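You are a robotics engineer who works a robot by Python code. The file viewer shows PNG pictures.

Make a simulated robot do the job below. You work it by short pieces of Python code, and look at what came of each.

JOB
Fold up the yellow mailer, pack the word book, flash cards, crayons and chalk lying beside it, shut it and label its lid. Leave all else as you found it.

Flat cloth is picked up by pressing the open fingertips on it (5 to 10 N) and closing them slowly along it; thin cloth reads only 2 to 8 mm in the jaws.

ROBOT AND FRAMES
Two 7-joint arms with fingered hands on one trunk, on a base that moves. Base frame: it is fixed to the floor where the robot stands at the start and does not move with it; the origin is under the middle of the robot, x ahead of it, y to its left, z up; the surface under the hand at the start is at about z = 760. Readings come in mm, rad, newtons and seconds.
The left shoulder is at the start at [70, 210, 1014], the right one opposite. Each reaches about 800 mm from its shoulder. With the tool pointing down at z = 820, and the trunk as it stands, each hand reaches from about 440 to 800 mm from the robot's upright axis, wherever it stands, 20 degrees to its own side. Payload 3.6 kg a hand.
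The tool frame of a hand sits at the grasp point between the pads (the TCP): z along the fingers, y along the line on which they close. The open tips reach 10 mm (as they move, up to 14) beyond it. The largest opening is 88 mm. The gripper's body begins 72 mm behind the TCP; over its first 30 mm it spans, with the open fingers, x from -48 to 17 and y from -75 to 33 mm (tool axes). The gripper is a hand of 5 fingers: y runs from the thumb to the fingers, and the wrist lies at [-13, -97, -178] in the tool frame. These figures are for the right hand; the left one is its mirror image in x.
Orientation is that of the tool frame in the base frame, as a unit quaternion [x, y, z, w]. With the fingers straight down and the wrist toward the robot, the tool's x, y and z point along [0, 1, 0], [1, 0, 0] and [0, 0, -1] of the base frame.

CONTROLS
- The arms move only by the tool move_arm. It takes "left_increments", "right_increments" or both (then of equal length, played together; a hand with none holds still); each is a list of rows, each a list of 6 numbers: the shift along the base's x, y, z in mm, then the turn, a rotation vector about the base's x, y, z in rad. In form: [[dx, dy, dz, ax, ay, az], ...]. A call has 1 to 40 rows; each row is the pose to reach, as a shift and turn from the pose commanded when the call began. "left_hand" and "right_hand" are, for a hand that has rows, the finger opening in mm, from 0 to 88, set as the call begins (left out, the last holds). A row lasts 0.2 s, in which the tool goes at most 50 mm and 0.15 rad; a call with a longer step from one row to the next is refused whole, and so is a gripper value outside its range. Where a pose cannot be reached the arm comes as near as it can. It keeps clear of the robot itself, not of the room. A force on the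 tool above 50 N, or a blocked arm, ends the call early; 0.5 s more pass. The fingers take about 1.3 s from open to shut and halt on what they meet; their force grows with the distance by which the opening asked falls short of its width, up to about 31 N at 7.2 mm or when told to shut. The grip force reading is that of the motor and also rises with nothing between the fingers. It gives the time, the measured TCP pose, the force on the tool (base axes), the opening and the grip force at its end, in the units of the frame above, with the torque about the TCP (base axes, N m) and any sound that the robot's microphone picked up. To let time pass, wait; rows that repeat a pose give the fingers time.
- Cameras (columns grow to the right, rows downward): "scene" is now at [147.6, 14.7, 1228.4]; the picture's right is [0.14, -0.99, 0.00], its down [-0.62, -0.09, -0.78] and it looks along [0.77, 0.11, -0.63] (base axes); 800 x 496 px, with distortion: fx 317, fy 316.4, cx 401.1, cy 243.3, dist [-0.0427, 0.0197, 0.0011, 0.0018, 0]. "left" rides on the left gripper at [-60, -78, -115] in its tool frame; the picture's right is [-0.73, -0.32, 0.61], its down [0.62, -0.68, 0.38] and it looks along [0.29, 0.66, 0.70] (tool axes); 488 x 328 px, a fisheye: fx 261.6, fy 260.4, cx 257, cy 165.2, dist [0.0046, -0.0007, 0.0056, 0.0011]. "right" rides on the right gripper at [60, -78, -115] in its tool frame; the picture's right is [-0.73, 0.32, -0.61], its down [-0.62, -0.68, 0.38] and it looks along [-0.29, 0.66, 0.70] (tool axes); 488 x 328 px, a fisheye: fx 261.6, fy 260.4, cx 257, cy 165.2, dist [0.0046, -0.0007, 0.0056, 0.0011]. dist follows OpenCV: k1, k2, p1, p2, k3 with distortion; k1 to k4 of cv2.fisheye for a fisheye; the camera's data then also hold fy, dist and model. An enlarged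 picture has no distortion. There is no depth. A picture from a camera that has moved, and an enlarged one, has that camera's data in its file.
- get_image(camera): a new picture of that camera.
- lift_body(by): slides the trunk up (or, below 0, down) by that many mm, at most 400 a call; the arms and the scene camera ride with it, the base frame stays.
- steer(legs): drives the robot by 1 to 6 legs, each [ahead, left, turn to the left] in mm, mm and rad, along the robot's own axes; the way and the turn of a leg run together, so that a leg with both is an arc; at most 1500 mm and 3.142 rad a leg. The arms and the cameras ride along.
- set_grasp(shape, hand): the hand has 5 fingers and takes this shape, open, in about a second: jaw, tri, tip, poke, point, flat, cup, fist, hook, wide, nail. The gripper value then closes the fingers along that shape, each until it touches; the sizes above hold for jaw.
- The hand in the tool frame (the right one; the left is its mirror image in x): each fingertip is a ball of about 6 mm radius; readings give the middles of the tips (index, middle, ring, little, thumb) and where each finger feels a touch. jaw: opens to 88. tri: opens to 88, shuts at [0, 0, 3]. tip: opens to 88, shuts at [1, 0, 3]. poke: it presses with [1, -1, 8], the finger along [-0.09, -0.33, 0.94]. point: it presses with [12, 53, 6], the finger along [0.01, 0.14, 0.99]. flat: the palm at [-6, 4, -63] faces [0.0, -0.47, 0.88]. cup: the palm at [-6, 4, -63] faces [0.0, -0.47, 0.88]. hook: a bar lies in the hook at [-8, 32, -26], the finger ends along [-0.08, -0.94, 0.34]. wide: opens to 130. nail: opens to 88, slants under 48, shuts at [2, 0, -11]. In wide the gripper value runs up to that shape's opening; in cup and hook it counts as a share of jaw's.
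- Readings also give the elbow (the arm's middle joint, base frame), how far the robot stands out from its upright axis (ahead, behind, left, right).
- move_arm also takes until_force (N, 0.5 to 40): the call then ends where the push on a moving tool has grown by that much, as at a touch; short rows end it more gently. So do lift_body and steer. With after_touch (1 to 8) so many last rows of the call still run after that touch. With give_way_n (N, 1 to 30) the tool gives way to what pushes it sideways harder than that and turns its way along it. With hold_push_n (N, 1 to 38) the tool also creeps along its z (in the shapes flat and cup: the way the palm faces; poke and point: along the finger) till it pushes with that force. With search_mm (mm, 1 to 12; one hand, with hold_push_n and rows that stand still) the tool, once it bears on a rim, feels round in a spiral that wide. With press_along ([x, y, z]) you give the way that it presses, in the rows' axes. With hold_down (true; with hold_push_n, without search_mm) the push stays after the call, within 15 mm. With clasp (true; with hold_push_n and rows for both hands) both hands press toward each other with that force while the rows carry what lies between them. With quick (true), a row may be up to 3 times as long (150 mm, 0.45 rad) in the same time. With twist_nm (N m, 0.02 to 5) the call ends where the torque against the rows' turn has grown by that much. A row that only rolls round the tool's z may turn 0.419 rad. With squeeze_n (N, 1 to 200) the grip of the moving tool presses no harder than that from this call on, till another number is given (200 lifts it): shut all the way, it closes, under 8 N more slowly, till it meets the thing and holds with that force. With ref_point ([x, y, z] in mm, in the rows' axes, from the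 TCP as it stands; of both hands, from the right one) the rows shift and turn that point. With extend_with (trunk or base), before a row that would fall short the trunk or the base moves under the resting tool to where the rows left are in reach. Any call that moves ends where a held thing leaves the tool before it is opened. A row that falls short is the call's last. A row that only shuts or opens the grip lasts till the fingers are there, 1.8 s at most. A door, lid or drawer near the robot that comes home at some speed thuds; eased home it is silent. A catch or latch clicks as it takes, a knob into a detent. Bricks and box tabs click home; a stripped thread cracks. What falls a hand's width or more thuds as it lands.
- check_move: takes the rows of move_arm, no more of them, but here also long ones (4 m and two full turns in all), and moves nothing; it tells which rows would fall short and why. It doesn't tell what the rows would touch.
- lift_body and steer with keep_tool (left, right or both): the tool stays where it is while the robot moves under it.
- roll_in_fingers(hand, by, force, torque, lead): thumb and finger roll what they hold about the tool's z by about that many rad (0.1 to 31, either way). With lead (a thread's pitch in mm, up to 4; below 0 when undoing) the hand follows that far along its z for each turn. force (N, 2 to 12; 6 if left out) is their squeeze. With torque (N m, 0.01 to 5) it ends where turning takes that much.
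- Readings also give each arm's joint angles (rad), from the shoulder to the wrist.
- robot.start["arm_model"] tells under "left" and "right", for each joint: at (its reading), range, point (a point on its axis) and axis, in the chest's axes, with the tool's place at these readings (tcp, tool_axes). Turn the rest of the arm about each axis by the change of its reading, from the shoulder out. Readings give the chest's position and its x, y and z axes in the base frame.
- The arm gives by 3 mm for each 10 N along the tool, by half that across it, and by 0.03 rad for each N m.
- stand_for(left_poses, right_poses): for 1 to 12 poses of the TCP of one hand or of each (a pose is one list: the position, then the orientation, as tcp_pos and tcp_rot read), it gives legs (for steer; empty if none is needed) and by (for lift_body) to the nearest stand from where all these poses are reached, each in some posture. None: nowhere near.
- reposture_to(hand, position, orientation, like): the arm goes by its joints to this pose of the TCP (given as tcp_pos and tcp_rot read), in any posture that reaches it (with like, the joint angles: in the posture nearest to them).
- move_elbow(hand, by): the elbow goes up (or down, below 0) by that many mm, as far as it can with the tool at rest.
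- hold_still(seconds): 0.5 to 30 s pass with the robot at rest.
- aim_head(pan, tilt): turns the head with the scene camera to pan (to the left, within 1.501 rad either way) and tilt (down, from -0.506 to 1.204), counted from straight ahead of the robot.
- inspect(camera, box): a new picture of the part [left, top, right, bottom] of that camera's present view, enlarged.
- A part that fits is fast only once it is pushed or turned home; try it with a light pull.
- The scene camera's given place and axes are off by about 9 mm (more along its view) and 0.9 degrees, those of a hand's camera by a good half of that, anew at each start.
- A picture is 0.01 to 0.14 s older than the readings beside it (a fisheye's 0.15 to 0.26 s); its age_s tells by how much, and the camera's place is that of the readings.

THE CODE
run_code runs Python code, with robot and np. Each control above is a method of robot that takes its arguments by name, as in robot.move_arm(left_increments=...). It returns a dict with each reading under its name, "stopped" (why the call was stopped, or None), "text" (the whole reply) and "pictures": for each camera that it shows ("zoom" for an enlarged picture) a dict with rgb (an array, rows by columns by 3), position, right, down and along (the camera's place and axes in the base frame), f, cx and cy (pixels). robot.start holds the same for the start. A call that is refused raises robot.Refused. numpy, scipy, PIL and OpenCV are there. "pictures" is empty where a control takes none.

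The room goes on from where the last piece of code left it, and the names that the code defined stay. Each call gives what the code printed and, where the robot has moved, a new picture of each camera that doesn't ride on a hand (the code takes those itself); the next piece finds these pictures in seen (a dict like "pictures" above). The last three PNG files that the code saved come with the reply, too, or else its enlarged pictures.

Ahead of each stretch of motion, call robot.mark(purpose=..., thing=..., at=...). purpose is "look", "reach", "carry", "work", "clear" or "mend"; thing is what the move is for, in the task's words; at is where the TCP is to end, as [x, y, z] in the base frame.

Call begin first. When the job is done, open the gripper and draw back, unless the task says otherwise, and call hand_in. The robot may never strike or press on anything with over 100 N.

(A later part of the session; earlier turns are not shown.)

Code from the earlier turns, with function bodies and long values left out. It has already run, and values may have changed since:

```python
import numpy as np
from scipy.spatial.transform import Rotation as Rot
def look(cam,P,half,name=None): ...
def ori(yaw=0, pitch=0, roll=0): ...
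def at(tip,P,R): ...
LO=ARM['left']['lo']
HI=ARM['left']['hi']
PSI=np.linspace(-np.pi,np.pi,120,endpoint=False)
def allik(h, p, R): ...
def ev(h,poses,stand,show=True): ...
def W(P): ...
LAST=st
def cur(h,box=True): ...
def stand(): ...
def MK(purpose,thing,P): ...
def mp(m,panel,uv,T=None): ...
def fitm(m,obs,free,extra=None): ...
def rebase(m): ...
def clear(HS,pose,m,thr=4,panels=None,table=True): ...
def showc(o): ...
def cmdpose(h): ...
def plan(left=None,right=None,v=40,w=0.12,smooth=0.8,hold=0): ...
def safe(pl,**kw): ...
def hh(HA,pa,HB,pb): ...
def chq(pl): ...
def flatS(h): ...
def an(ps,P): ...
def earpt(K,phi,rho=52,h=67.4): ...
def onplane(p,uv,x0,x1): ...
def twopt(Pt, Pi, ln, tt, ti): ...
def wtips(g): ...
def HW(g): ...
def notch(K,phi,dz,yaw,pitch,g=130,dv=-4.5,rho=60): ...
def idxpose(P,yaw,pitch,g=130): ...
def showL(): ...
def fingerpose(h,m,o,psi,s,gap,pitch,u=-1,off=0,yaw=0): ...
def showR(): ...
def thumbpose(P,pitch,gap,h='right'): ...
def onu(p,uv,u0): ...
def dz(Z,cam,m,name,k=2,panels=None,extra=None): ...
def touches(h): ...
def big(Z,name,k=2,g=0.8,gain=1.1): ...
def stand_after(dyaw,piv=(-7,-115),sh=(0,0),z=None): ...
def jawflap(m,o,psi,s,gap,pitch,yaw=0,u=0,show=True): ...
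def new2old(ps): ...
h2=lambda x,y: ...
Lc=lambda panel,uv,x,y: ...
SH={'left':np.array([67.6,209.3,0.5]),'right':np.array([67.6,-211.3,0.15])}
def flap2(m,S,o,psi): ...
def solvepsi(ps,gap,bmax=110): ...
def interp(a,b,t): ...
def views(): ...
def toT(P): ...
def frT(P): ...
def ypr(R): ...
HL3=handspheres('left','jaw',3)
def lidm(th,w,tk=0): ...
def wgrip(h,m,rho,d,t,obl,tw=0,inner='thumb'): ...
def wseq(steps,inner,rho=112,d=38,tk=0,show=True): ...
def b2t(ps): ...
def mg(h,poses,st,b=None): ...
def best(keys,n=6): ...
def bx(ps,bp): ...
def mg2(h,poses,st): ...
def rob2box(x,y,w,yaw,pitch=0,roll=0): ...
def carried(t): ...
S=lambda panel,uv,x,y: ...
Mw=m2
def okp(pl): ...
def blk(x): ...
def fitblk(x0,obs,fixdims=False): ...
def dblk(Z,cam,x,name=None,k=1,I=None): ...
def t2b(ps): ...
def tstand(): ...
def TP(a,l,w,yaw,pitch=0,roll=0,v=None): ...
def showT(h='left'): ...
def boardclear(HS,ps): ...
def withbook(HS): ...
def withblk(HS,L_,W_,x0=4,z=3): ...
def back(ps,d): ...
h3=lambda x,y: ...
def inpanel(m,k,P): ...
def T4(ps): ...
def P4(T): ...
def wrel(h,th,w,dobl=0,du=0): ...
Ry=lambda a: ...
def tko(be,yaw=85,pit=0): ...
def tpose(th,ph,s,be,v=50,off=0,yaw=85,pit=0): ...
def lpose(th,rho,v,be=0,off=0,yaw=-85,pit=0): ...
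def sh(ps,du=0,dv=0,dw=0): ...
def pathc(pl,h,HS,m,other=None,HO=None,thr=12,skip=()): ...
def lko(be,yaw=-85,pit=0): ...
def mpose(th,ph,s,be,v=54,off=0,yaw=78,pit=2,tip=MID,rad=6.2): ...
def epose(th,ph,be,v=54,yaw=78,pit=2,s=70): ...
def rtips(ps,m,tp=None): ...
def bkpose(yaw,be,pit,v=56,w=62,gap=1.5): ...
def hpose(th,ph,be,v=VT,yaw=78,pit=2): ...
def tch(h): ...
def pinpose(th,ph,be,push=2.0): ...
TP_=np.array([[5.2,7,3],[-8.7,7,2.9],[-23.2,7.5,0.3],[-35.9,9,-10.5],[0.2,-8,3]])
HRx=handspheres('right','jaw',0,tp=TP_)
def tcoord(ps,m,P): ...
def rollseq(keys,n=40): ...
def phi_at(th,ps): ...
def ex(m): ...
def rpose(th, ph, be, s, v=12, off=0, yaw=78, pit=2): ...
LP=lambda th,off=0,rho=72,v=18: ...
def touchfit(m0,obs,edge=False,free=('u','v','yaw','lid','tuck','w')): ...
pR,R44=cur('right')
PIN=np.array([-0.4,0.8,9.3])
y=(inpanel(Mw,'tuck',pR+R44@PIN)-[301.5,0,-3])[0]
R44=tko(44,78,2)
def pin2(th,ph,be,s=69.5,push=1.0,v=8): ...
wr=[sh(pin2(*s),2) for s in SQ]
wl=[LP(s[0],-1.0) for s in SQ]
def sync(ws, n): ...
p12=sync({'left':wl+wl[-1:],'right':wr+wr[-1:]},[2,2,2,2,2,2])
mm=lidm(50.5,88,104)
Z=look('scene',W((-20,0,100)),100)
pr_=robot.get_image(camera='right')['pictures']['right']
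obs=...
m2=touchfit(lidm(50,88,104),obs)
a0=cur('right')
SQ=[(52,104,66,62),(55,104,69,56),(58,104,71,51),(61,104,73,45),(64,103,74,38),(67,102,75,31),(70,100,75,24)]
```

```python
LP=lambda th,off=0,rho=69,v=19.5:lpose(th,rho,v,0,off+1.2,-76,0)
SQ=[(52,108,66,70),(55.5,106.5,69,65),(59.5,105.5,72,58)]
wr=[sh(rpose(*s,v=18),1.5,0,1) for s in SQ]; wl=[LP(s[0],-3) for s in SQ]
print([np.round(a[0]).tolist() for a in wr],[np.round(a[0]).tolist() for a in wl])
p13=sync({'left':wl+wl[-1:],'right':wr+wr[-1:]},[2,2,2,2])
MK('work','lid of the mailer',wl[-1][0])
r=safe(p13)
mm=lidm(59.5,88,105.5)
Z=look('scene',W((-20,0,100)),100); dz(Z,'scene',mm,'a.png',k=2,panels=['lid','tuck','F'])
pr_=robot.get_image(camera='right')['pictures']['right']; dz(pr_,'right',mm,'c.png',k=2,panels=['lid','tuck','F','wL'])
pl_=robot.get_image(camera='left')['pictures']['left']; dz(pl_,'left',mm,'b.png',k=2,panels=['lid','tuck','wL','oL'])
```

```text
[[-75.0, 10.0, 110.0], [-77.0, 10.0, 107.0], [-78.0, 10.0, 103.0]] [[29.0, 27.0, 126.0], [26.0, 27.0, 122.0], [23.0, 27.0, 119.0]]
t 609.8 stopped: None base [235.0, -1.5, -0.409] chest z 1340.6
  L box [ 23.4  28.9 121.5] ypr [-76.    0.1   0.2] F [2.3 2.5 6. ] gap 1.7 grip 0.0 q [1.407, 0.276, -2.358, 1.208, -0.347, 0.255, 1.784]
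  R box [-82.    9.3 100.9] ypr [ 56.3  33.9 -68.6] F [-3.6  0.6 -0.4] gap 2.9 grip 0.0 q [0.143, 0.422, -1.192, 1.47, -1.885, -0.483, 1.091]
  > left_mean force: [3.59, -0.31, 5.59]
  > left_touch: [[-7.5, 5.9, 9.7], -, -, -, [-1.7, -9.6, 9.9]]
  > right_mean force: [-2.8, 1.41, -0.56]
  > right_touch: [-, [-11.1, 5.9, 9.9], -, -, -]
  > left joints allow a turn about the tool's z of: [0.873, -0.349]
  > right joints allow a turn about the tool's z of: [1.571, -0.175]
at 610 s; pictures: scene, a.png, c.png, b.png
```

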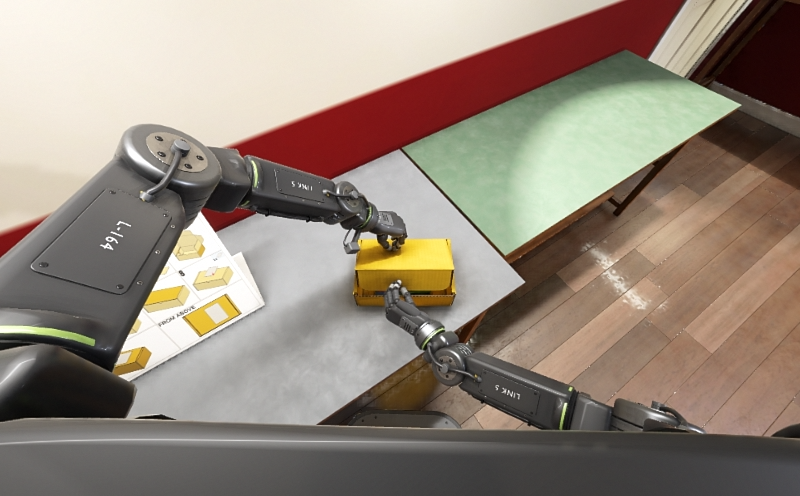

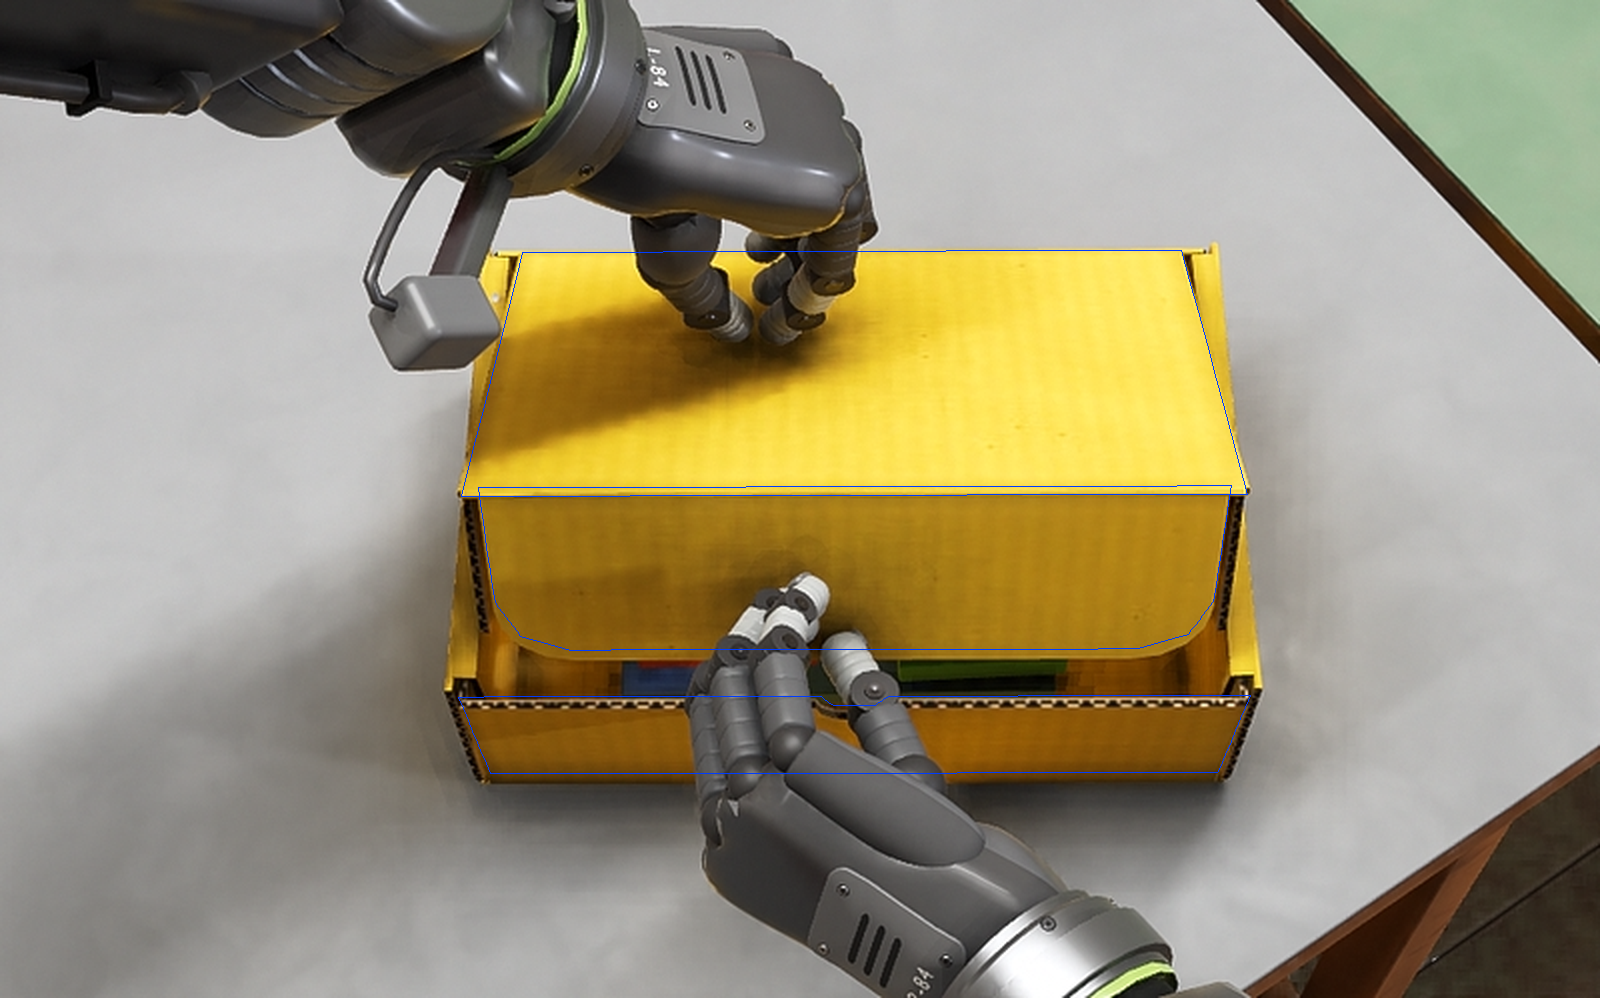

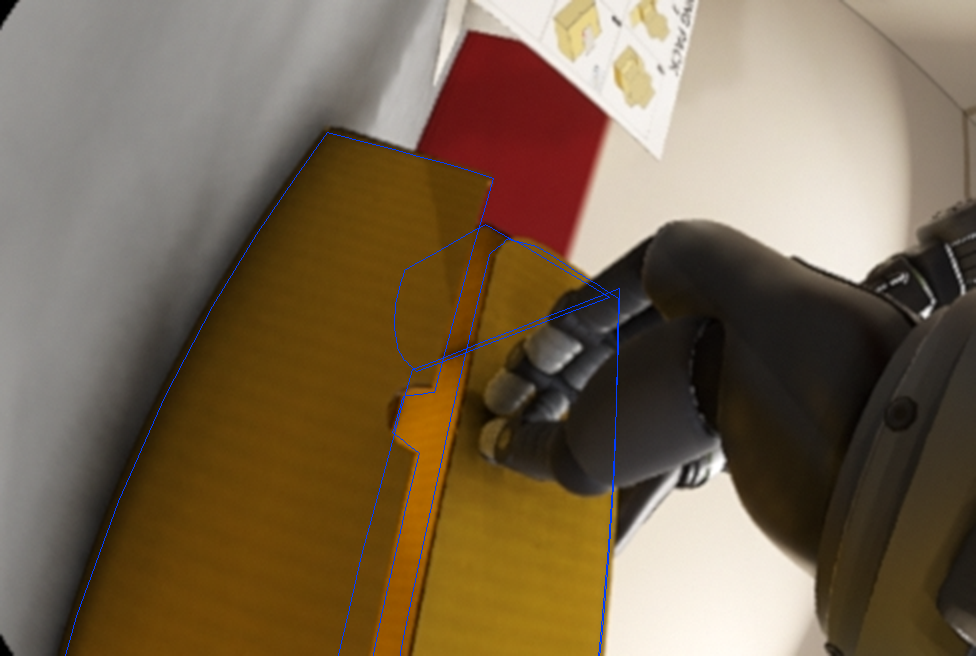

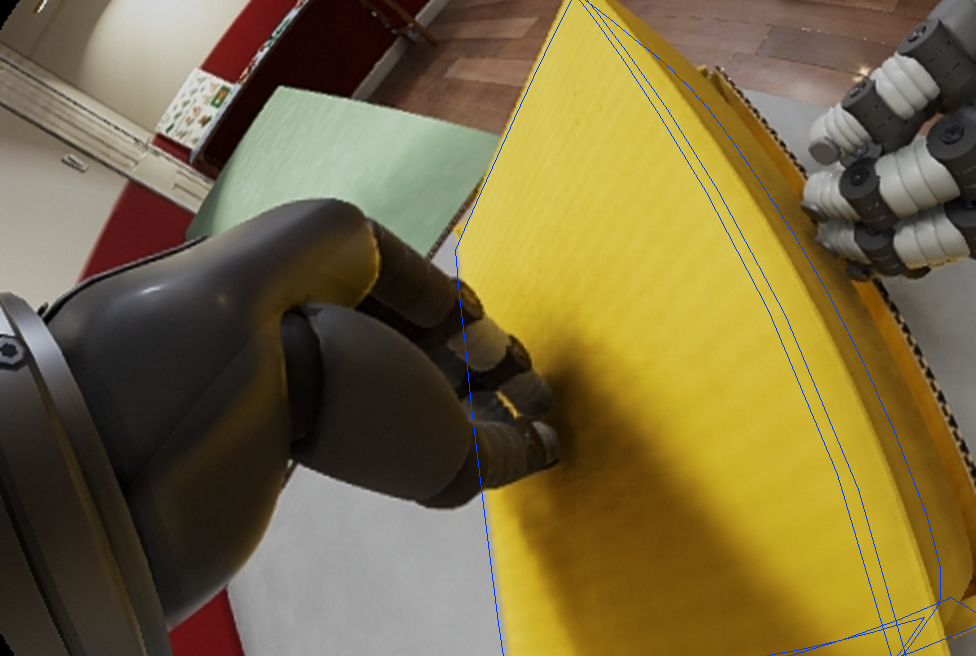

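```python
SQ=[(62.5,106,73,52),(65.5,104.5,73,45),(68.5,102,73,38),(71.5,98,73,30)]
wr=[sh(rpose(*s,v=18),2.5,0,1) for s in SQ]; wl=[LP(s[0],-3.3) for s in SQ]
print([np.round(a[0]).tolist() for a in wr],[np.round(a[0]).tolist() for a in wl])
for s,a in zip(SQ,wr): print(showc(clear(HRx,a,lidm(s[0],88,s[1]),14,panels=['F','lid'])))
p14=sync({'left':wl+wl[-1:],'right':wr+wr[-1:]},[2,1,1,1,2])
MK('work','lid of the mailer',wl[-1][0])
r=safe(p14,until_force=14)
mm=lidm(71.5,88,98)
Z=look('scene',W((-20,0,80)),100); dz(Z,'scene',mm,'a.png',k=2,panels=['lid','F'])
pr_=robot.get_image(camera='right')['pictures']['right']; big(pr_,'c.png',2,0.7)
```

```text
[[-76.0, 10.0, 101.0], [-77.0, 10.0, 100.0], [-79.0, 10.0, 99.0], [-81.0, 10.0, 100.0]] [[21.0, 27.0, 115.0], [19.0, 27.0, 112.0], [17.0, 27.0, 109.0], [16.0, 27.0, 106.0]]
little_tip/lid:12.1
ring_tip/lid:8.9 little_tip/lid:9 ring/lid:10.9 index_tip/F:13.2
ring_tip/lid:2.9 ring/lid:6.7 little_tip/lid:9.4 index_tip/F:12.4 thumb_tip/F:13.9
ring_tip/lid:-0.5 ring/lid:5.9 middle_tip/lid:8.1 middle/lid:9.5 index_tip/F:12.8 little_tip/lid:13.8
t 611.8 stopped: None base [235.0, -1.6, -0.409] chest z 1340.6
  L box [ 16.4  28.4 107.5] ypr [-75.8   0.2  -0.1] F [3.6 3.8 9. ] gap 3.0 grip 0.0 q [1.374, 0.278, -2.349, 1.196, -0.347, 0.244, 1.77]
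  R box [-83.9   8.7  99.3] ypr [ 55.6  34.8 -69. ] F [-3.1 -0.6 -1. ] gap 3.3 grip 0.0 q [0.145, 0.421, -1.206, 1.457, -1.901, -0.503, 1.105]
  > left_mean force: [4.53, 1.35, 7.81]
  > left_touch: [[-8.0, 7.8, 10.8], -, -, -, [-2.0, -10.2, 9.7]]
  > right_mean force: [-3.77, 1.24, -0.78]
  > right_touch: [-, [-12.8, 3.5, 9.5], -, -, -]
  > left joints allow a turn about the tool's z of: [0.873, -2.793]
  > right joints allow a turn about the tool's z of: [1.396, -0.175]
at 612 s; pictures: scene, a.png, c.png
```

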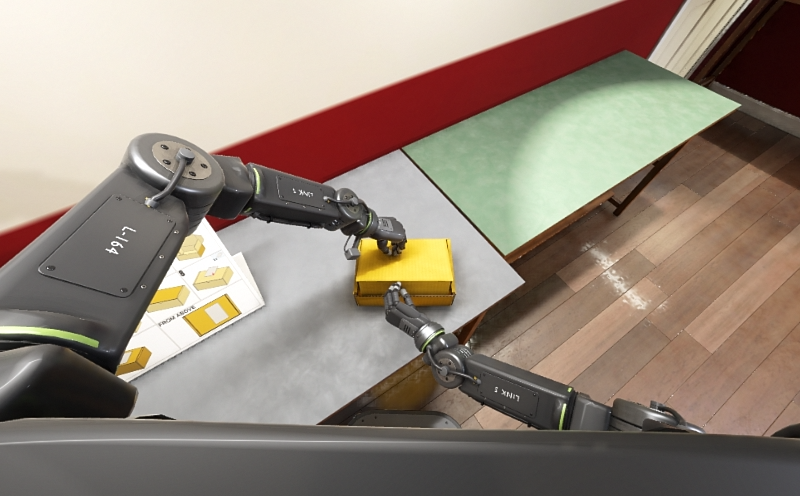

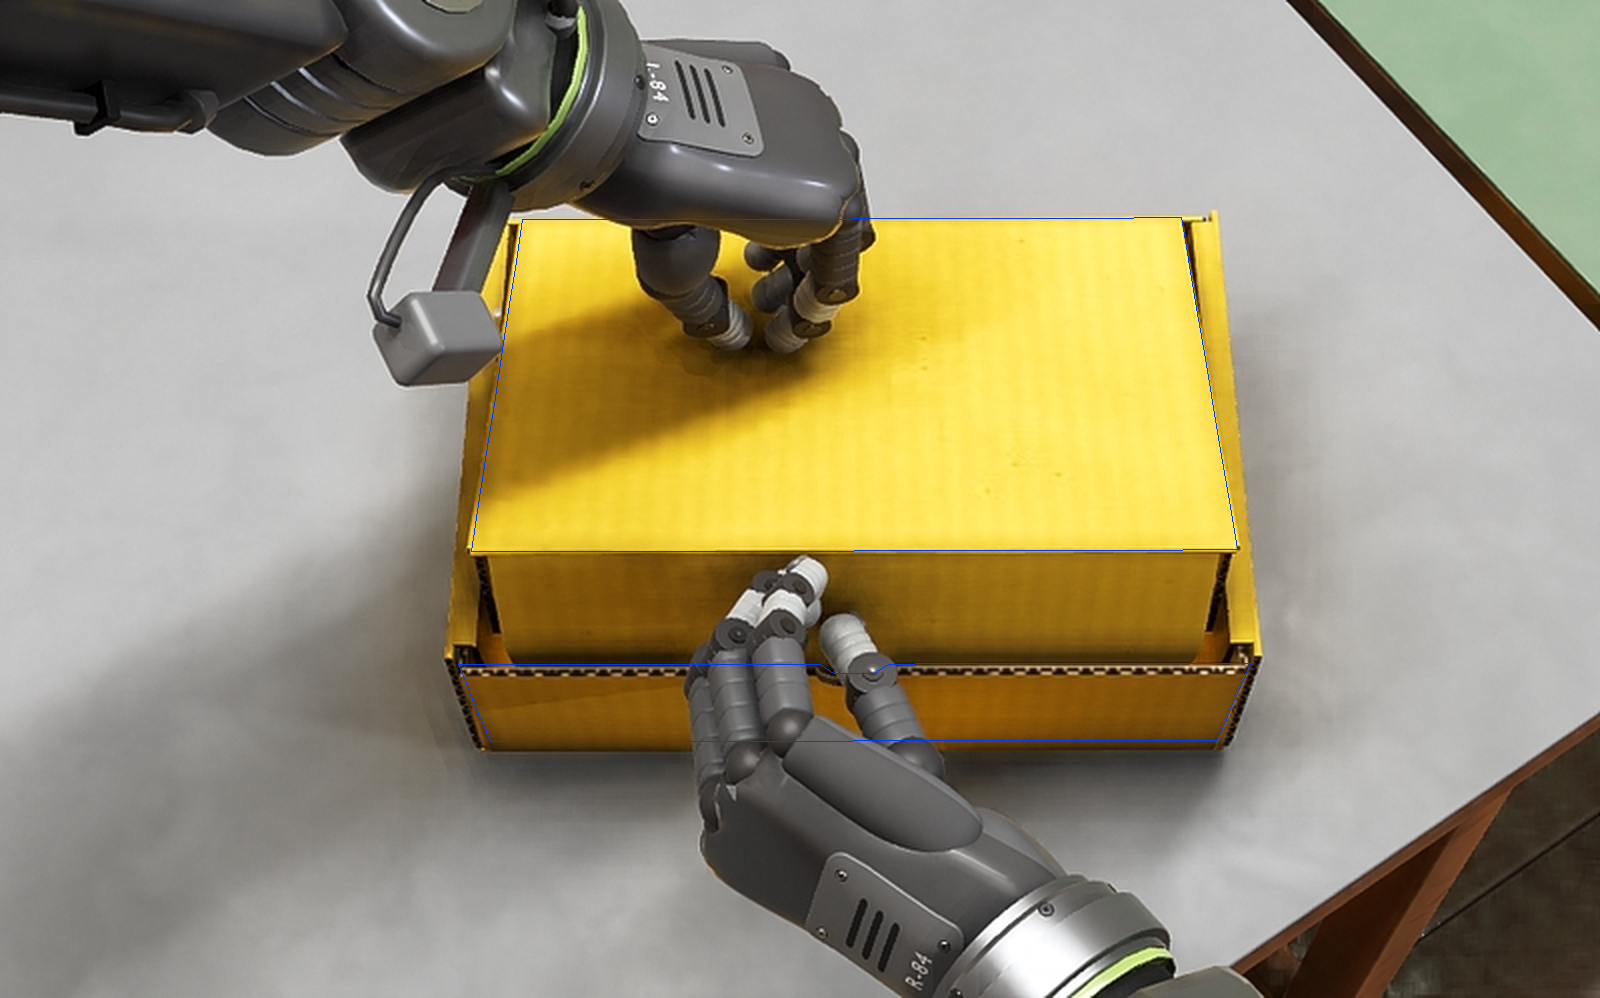

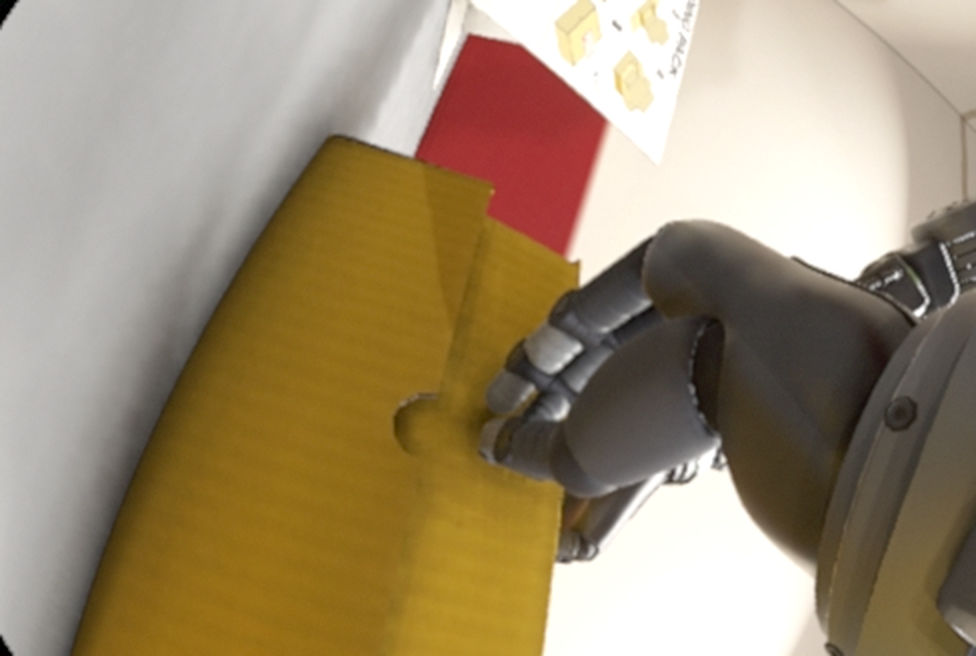

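```python
a0=cmdpose('right')
wr=[sh(a0,-12,0,0),sh(a0,-34,-8,6),(a0[0]+[-52,-22,18],tko(68,78,2)),(a0[0]+[-60,-30,26],tko(65,78,2)),(a0[0]+[-60,-30,26],tko(65,78,2))]
wl=[LP(t,-3.6,r_) for t,r_ in((74,69),(79,69.5),(84,70),(88,70),(88,70))]
p15=sync({'left':wl,'right':wr},[1,1,1,1,2])
MK('work','lid of the mailer',LP(91)[0])
r=safe(p15)
mm=lidm(88,88,88)
Z=look('scene',W((-20,0,60)),100); dz(Z,'scene',mm,'a.png',k=2,panels=['lid','F'])
pr_=robot.get_image(camera='right')['pictures']['right']; dz(pr_,'right',mm,'c.png',k=2,panels=['lid','F'])
```

```text
t 614.6 stopped: None base [235.0, -1.6, -0.409] chest z 1341.2
  L box [ 6.  25.4 86. ] ypr [-75.8  -0.1  -0.4] F [ 0.4 -1.4  1.8] gap 1.9 grip 0.1 q [1.311, 0.269, -2.328, 1.159, -0.353, 0.234, 1.738]
  R box [-142.2  -19.1  126.5] ypr [ 63.6  25.4 -62.3] F [-0.4  0.3  0.8] gap 3.5 grip 0.0 q [-0.103, 0.557, -1.021, 1.799, -1.573, -0.344, 0.723]
  > left_mean force: [0.36, -0.99, 3.36]
  > left_touch: [[-7.5, 7.8, 10.0], -, -, -, [-2.4, -10.2, 10.5]]
  > right_mean force: [-0.28, -0.12, -0.15]
  > left joints allow a turn about the tool's z of: [0.698, -2.793]
  > right joints allow a turn about the tool's z of: [2.443, 0.0]
at 615 s; pictures: scene, a.png, c.png
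```

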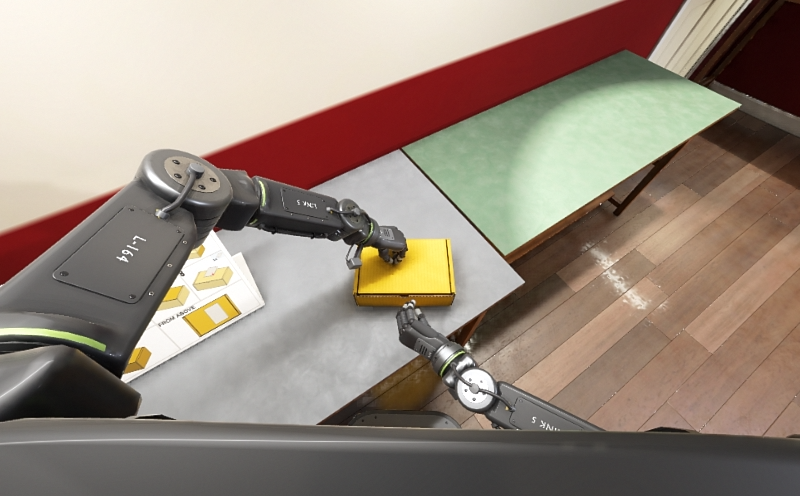

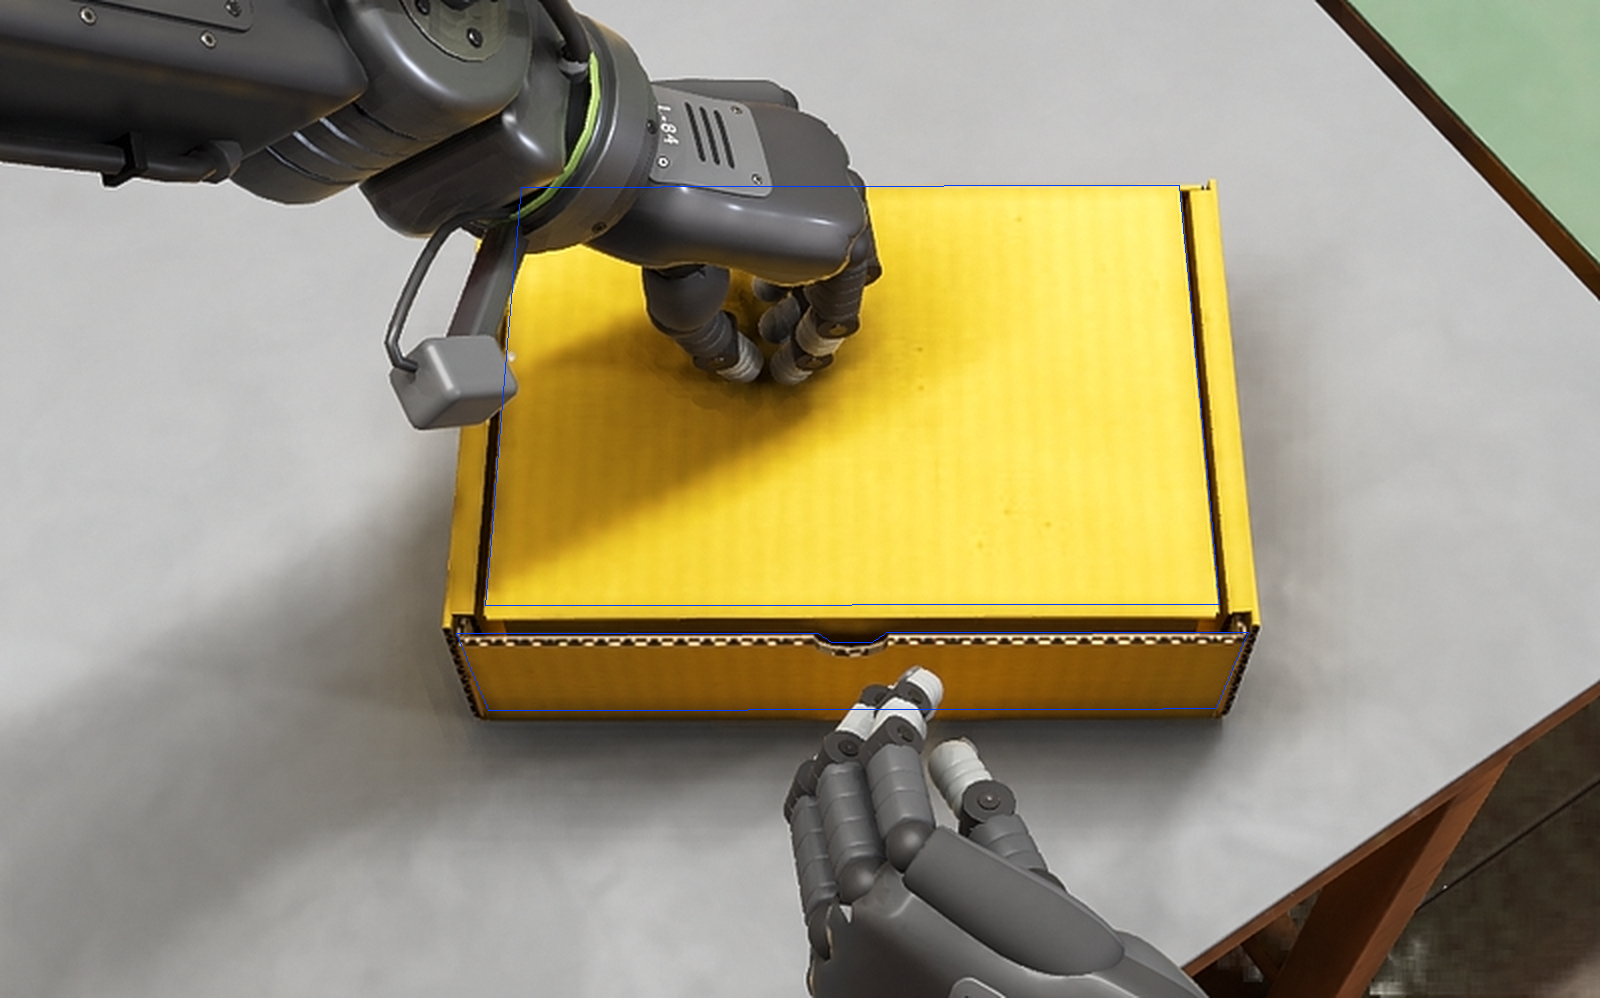

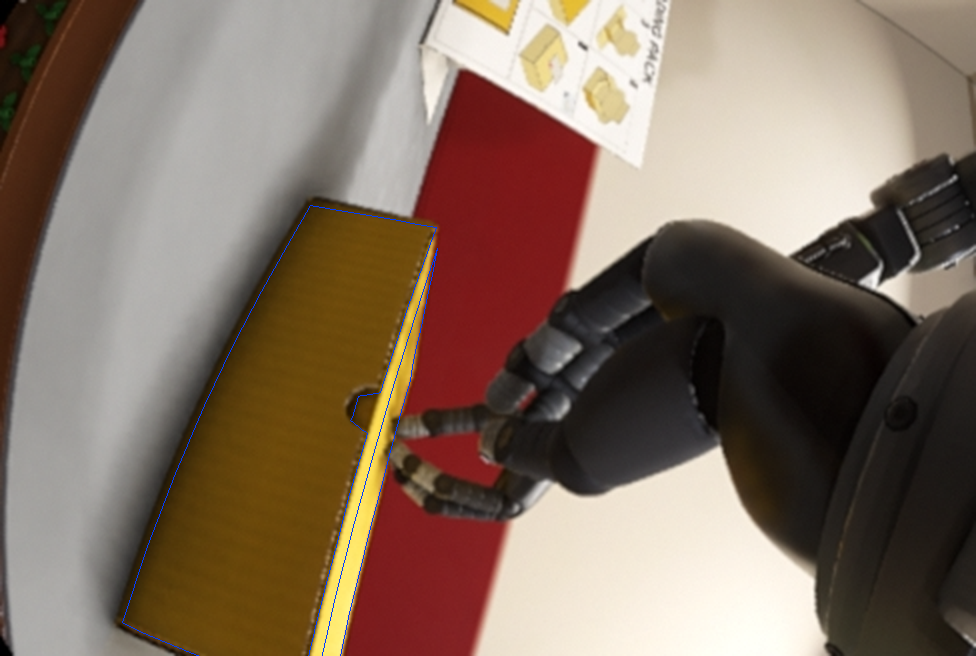

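```python
b0=cmdpose('left')
p16={'left':[sh(b0,0,0,-d) for d in (2,4,6,7.5,9,9,9)]}
MK('work','lid of the mailer',p16['left'][-1][0])
r=safe(p16,until_force=12)
mm=lidm(91,88,88)
ZR=look('right',W((-78,0,70)),70); big(ZR,'a.png',2,0.7)
Z=look('scene',W((-20,0,60)),100); dz(Z,'scene',mm,'b.png',k=2,panels=['lid','F'])
```

```text
t 616.2 stopped: stopped in row 5 (left hand): the force on the tool changed by as much as was asked; the commanded pose now lies on the row's line, as far along as the tool got base [235.0, -1.6, -0.409] chest z 1341.1
  L box [ 9.8 26.6 85. ] ypr [-75.7  -0.1  -0.1] F [0.2 0.1 2.3] gap 3.3 grip 0.2 q [1.3, 0.264, -2.323, 1.136, -0.353, 0.244, 1.733]
  R box [-142.1  -18.9  126.7] ypr [ 63.6  25.4 -62.3] F [ 0.1  0.4 -0.1] gap 3.5 grip 0.1 q [-0.103, 0.555, -1.021, 1.801, -1.569, -0.344, 0.717]
  > left_touch: [-, [11.8, 4.3, 9.7], -, -, [-2.2, -10.8, 9.8]]
  > left joints allow a turn about the tool's z of: [0.698, -2.793]
  > stopped in row 5 (left hand): the force on the tool changed by as much as was asked; the commanded pose now lies on the row's line, as far along as the tool got
at 616 s; pictures: scene, a.png, b.png
```

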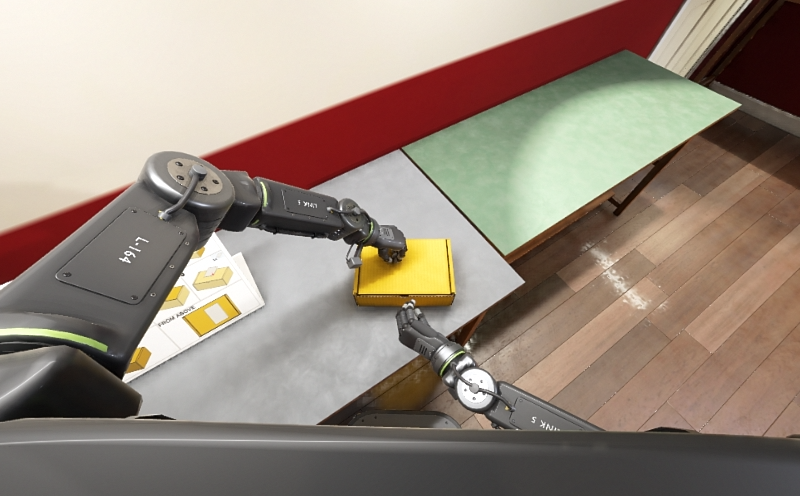

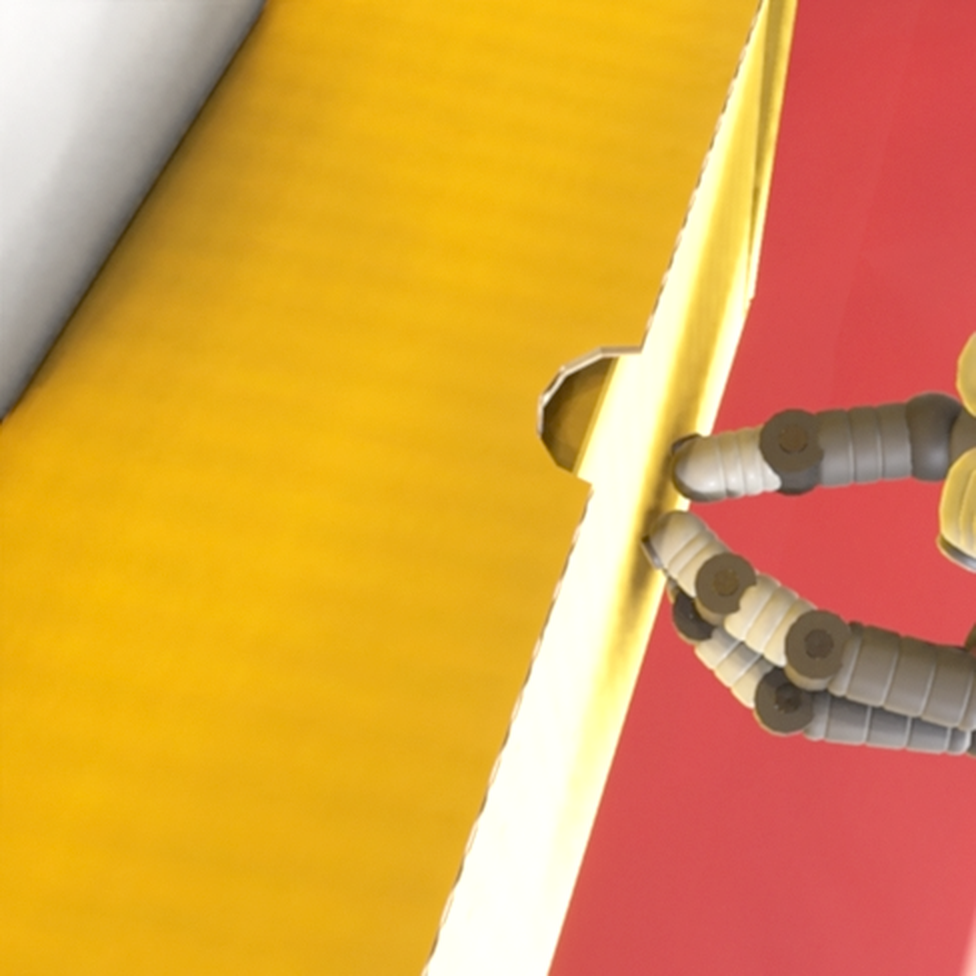

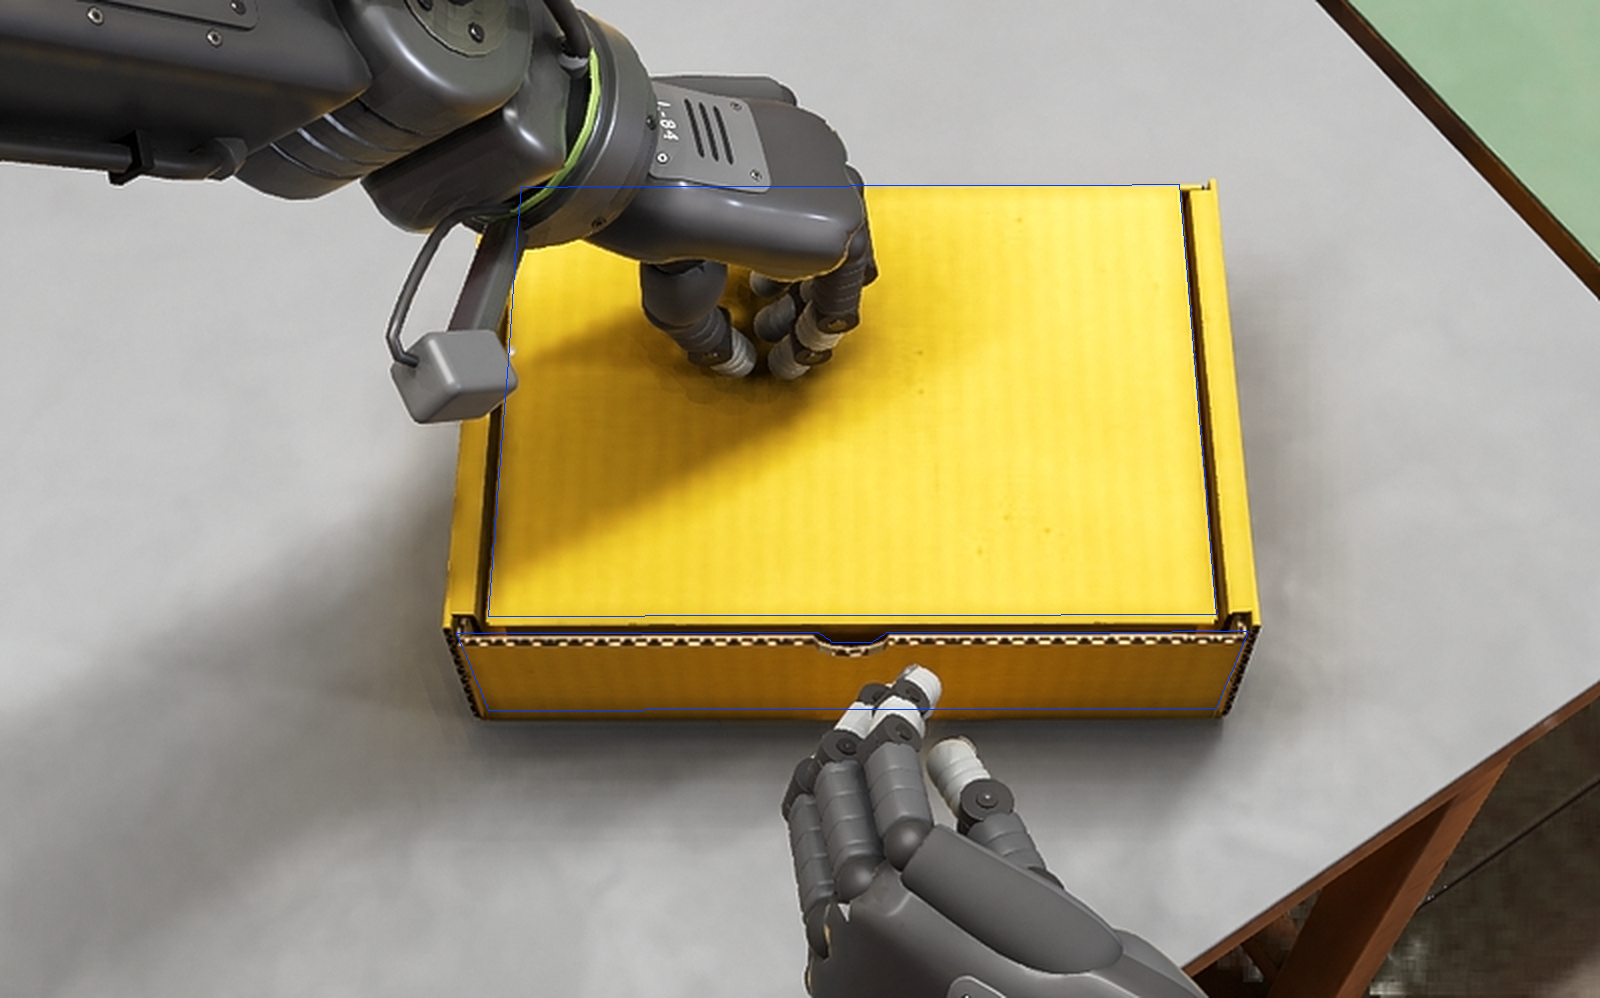

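```python
print(tstand(),stand())
```

```text
(np.float64(-228.62321105814888), np.float64(103.1912174822116), np.float64(-34.235019769929295), np.float64(579.3)) (np.float64(-497.1875692975285), np.float64(1.9838251611781972), np.float64(-1.0871171573484826), np.float64(579.2995829314417))
at 616 s; pictures: none, as the robot has not moved
```

```python
def hor(yaw,dn,up=False): return ori(yaw+180,-(90-dn),0) if up else ori(yaw,90-dn,0)
print(np.round(hor(0,10,True),2))
ts=tstand()
def best(h,ps,st):
    r=ev(h,[ps],st,show=False)[0]; return np.round(r,2)
for up in (True,False):
  print('palm up' if up else 'palm down')
  for zc in (579,480,380,300):
    o=[]
    for rel in (0,-30):
        pl_b=(np.array([-45,-20.4+(0 if rel==0 else 15),95.]),hor(rel,15,up)); s=stand()
        o.append(('box',rel,best('left',pl_b,(s[0],s[1],s[2],zc)).tolist()))
    for hd in (15,35,55):
        o.append(('disp',hd,best('left',(np.array([10,577,72.]),hor(-15,5,up)),(ts[0],ts[1],hd,zc)).tolist(),best('left',(np.array([10,590,72.]),hor(-45,5,up)),(ts[0],ts[1],hd,zc)).tolist()))
    print(zc,o)
print('right hand at box',[(up,zc,best('right',(np.array([-45,-20.4,95.]),hor(0,15,up)),(*stand()[:3],zc)).tolist()) for up in(True,False) for zc in(579,400)])
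print(LO,HI,SH)
```

```text
[[-0.   -0.17  0.98]
 [-1.    0.   -0.  ]
 [ 0.   -0.98 -0.17]]
palm up
579 [('box', 0, [0.27, 0.17]), ('box', -30, [0.55, -0.22]), ('disp', 15, [0.66, 0.75], [0.45, 0.55]), ('disp', 35, [0.93, 1.11], [0.4, 0.48]), ('disp', 55, [0.85, 0.92], [-1, -1])]
480 [('box', 0, [0.11, 0.11]), ('box', -30, [0.41, -0.03]), ('disp', 15, [0.51, 0.51], [0.52, 0.67]), ('disp', 35, [0.82, 0.82], [0.5, 0.63]), ('disp', 55, [0.91, 0.97], [0.37, 0.44])]
380 [('box', 0, [0.11, 0.11]), ('box', -30, [0.32, 0.22]), ('disp', 15, [0.38, 0.43], [0.31, 0.67]), ('disp', 35, [0.55, 0.55], [0.52, 0.59]), ('disp', 55, [0.63, 0.8], [0.41, 0.49])]
300 [('box', 0, [0.19, 0.19]), ('box', -30, [0.22, 0.22]), ('disp', 15, [0.28, 0.28], [0.44, 0.61]), ('disp', 35, [0.4, 0.4], [0.47, 0.49]), ('disp', 55, [0.51, 0.66], [0.39, 0.46])]
palm down
579 [('box', 0, [-1, -1]), ('box', -30, [0.09, 0.22]), ('disp', 15, [-1, -1], [-1, -1]), ('disp', 35, [-1, -1], [-1, -1]), ('disp', 55, [-1, -1], [-1, -1])]
480 [('box', 0, [0.29, 0.29]), ('box', -30, [0.41, 0.64]), ('disp', 15, [-0.33, -0.33], [-1, -1]), ('disp', 35, [-0.42, -0.42], [-1, -1]), ('disp', 55, [-1, -1], [-1, -1])]
380 [('box', 0, [0.1, 0.1]), ('box', -30, [0.68, 0.68]), ('disp', 15, [0.01, 0.05], [-0.49, -0.49]), ('disp', 35, [0.08, 0.13], [-0.59, -0.59]), ('disp', 55, [0.05, 0.08], [-1, -1])]
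300 [('box', 0, [-0.37, -0.37]), ('box', -30, [0.42, 0.42]), ('disp', 15, [0.17, 0.26], [-0.25, -0.25]), ('disp', 35, [0.25, 0.35], [-0.22, -0.22]), ('disp', 55, [0.25, 0.33], [-1, -1])]
right hand at box [(True, 579, [0.36, 0.19]), (True, 400, [0.2, 0.2]), (False, 579, [-1.0, -1.0]), (False, 400, [0.53, 0.53])]
[-1.15 -0.4  -2.57  0.03 -2.86 -1.41 -3.  ] [2.97 2.57 2.57 2.51 2.86 1.41 3.  ] {'left': array([ 67.6, 209.3,   0.5]), 'right': array([  67.6 , -211.3 ,    0.15])}
at 616 s; pictures: none, as the robot has not moved
```

```python
def sols(h,ps,st):
    Rz=Rot.from_euler('z',st[2],degrees=True).as_matrix(); o=np.array([st[0],st[1],st[3]]); Q,M,E=allik(h,Rz.T@(np.array(ps[0])-o),Rz.T@ps[1])
    for psi in (0,25,50,75):
        k=np.abs(PSI-np.radians(psi)).argmin(); print('  psi',psi,np.round(Q[k,0],2),round(M[k,0],2),np.round(Q[k,1,4:],2),round(M[k,1],2),'elbow',np.round(E[k]+[0,0,st[3]]))
print('disp'); sols('left',(np.array([10,577,72.]),hor(-15,18,True)),(ts[0],ts[1],35,579))
print('box'); sols('left',(np.array([-48,-20,98.]),hor(0,28,True)),stand())
print('box obl'); sols('left',(np.array([-48,-15,98.]),hor(-20,28,True)),stand())
CAR=rob2box(400,260,200,135,-72); print('carry',np.round(CAR[0])); sols('left',CAR,stand())
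b0=cur('left')
for nm,yaws in (('neg',(-85,-120,-160,-200,-225)),('pos',(-66,-10,45,100,135))):
    Ps=[(-0,40,135),(-30,90,175),(-60,150,195),(-80,210,200),tuple(CAR[0])]; pit=(0,-12,-30,-55,-72)
    wl=[(np.array(p,float),ori(y-1,q,0)) for p,y,q in zip(Ps,yaws,pit)]
    pl=plan(left=wl,v=40,w=0.135); print(nm,len(pl['left'])); ev('left',wl,stand())
    if len(pl['left'])<=40: chq(pl)
```

```text
disp
  psi 0 [ 0.04  0.02  0.44  1.43  0.6  -1.35  1.73] 0.07 [-2.54  1.35 -1.41] 0.07 elbow [108. 228. 275.]
  psi 25 [-0.03  0.28  0.12  1.43  0.85 -1.16  1.95] 0.25 [-2.29  1.16 -1.19] 0.25 elbow [ 88. 297. 285.]
  psi 50 [-0.01  0.58 -0.25  1.43  1.09 -0.9   2.16] 0.51 [-2.05  0.9  -0.98] 0.51 elbow [ 94. 371. 318.]
  psi 75 [ 0.14  0.82 -0.67  1.43  1.3  -0.64  2.31] 0.7 [-1.84  0.64 -0.84] 0.77 elbow [123. 420. 362.]
box
  psi 0 [ 0.09 -0.08 -0.72  1.5  -0.3  -1.31 -2.37] 0.11 [2.84 1.31 0.77] 0.02 elbow [118. 165. 279.]
  psi 25 [ 0.31  0.1  -1.03  1.5  -0.06 -1.36 -2.08] 0.05 [3.08 1.36 1.06] -0.21 elbow [175. 214. 291.]
  psi 50 [ 0.61  0.2  -1.43  1.5   0.2  -1.34 -1.74] 0.08 [-2.94  1.34  1.4 ] -0.08 elbow [245. 242. 330.]
  psi 75 [ 0.89  0.19 -1.8   1.5   0.43 -1.25 -1.45] 0.17 [-2.72  1.25  1.69] 0.15 elbow [301. 239. 381.]
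box obl
  psi 0 [ 0.03 -0.02 -0.62  1.6  -0.13 -1.23 -2.84] 0.17 [3.01 1.23 0.31] -0.15 elbow [101. 185. 274.]
  psi 25 [ 0.24  0.19 -0.93  1.6   0.05 -1.24 -2.51] 0.18 [-3.09  1.24  0.63] -0.23 elbow [157. 243. 287.]
  psi 50 [ 0.55  0.33 -1.35  1.6   0.25 -1.19 -2.15] 0.23 [-2.9   1.19  0.99] -0.03 elbow [229. 280. 327.]
  psi 75 [ 0.86  0.33 -1.75  1.6   0.4  -1.09 -1.83] 0.32 [-2.75  1.09  1.31] 0.12 elbow [291. 281. 380.]
carry [-92. 254. 200.]
  psi 0 [-0.13 -0.08  0.55  2.08  0.6  -1.74  1.96] -0.32 [-2.54  1.74 -1.18] -0.32 elbow [ 53. 200. 272.]
  psi 25 [-0.28  0.24  0.34  2.08  0.81 -1.5   2.24] -0.08 [-2.33  1.5  -0.9 ] -0.08 elbow [ 12. 291. 288.]
  psi 50 [-0.38  0.62  0.12  2.08  0.98 -1.17  2.5 ] 0.24 [-2.16  1.17 -0.64] 0.24 elbow [  3. 392. 340.]
  psi 75 [-0.39  0.98 -0.1   2.08  1.06 -0.86  2.73] 0.27 [-2.09  0.86 -0.41] 0.43 elbow [ 29. 462. 408.]
neg 25
    [  0.  40. 135.] | - m0.79 psi 95 [18..128] | + m0.79 psi 95 [18..128]
    [-30.  90. 175.] | - m0.51 psi 108 [65..128] | + m0.51 psi 108 [65..128]
    [-60. 150. 195.] | - m0.39 psi 110 [86..128] | + m0.39 psi 110 [86..128]
    [-80. 210. 200.] | - m0.32 psi 92 [63..122] | + m0.32 psi 92 [63..122]
    [-92. 254. 200.] | - m0.38 psi 63 [32..122] | + m0.43 psi 65 [32..122]
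every row is in reach
pos 32
    [  0.  40. 135.] | - m0.89 psi 90 [0..128] | + m0.42 psi 47 [0..128]
    [-30.  90. 175.] | - m0.47 psi 108 [50..128] | + m0.47 psi 108 [50..128]
    [-60. 150. 195.] | - m0.38 psi 113 [86..128] | + m0.38 psi 113 [86..128]
    [-80. 210. 200.] | - m0.51 psi 101 [65..126] | + m0.57 psi 104 [65..126]
    [-92. 254. 200.] | - m0.38 psi 63 [32..122] | + m0.43 psi 65 [32..122]
left hand would fall short: row 27, 28, 29 (row 27: joint 3, 7 at its end (1 is at the shoulder); short by 2.0 mm and 0.593 rad; another posture of the arm reaches the last pose; with extend_with the robot looks for a place from which the rows are in reach)
at 616 s; pictures: scene
```

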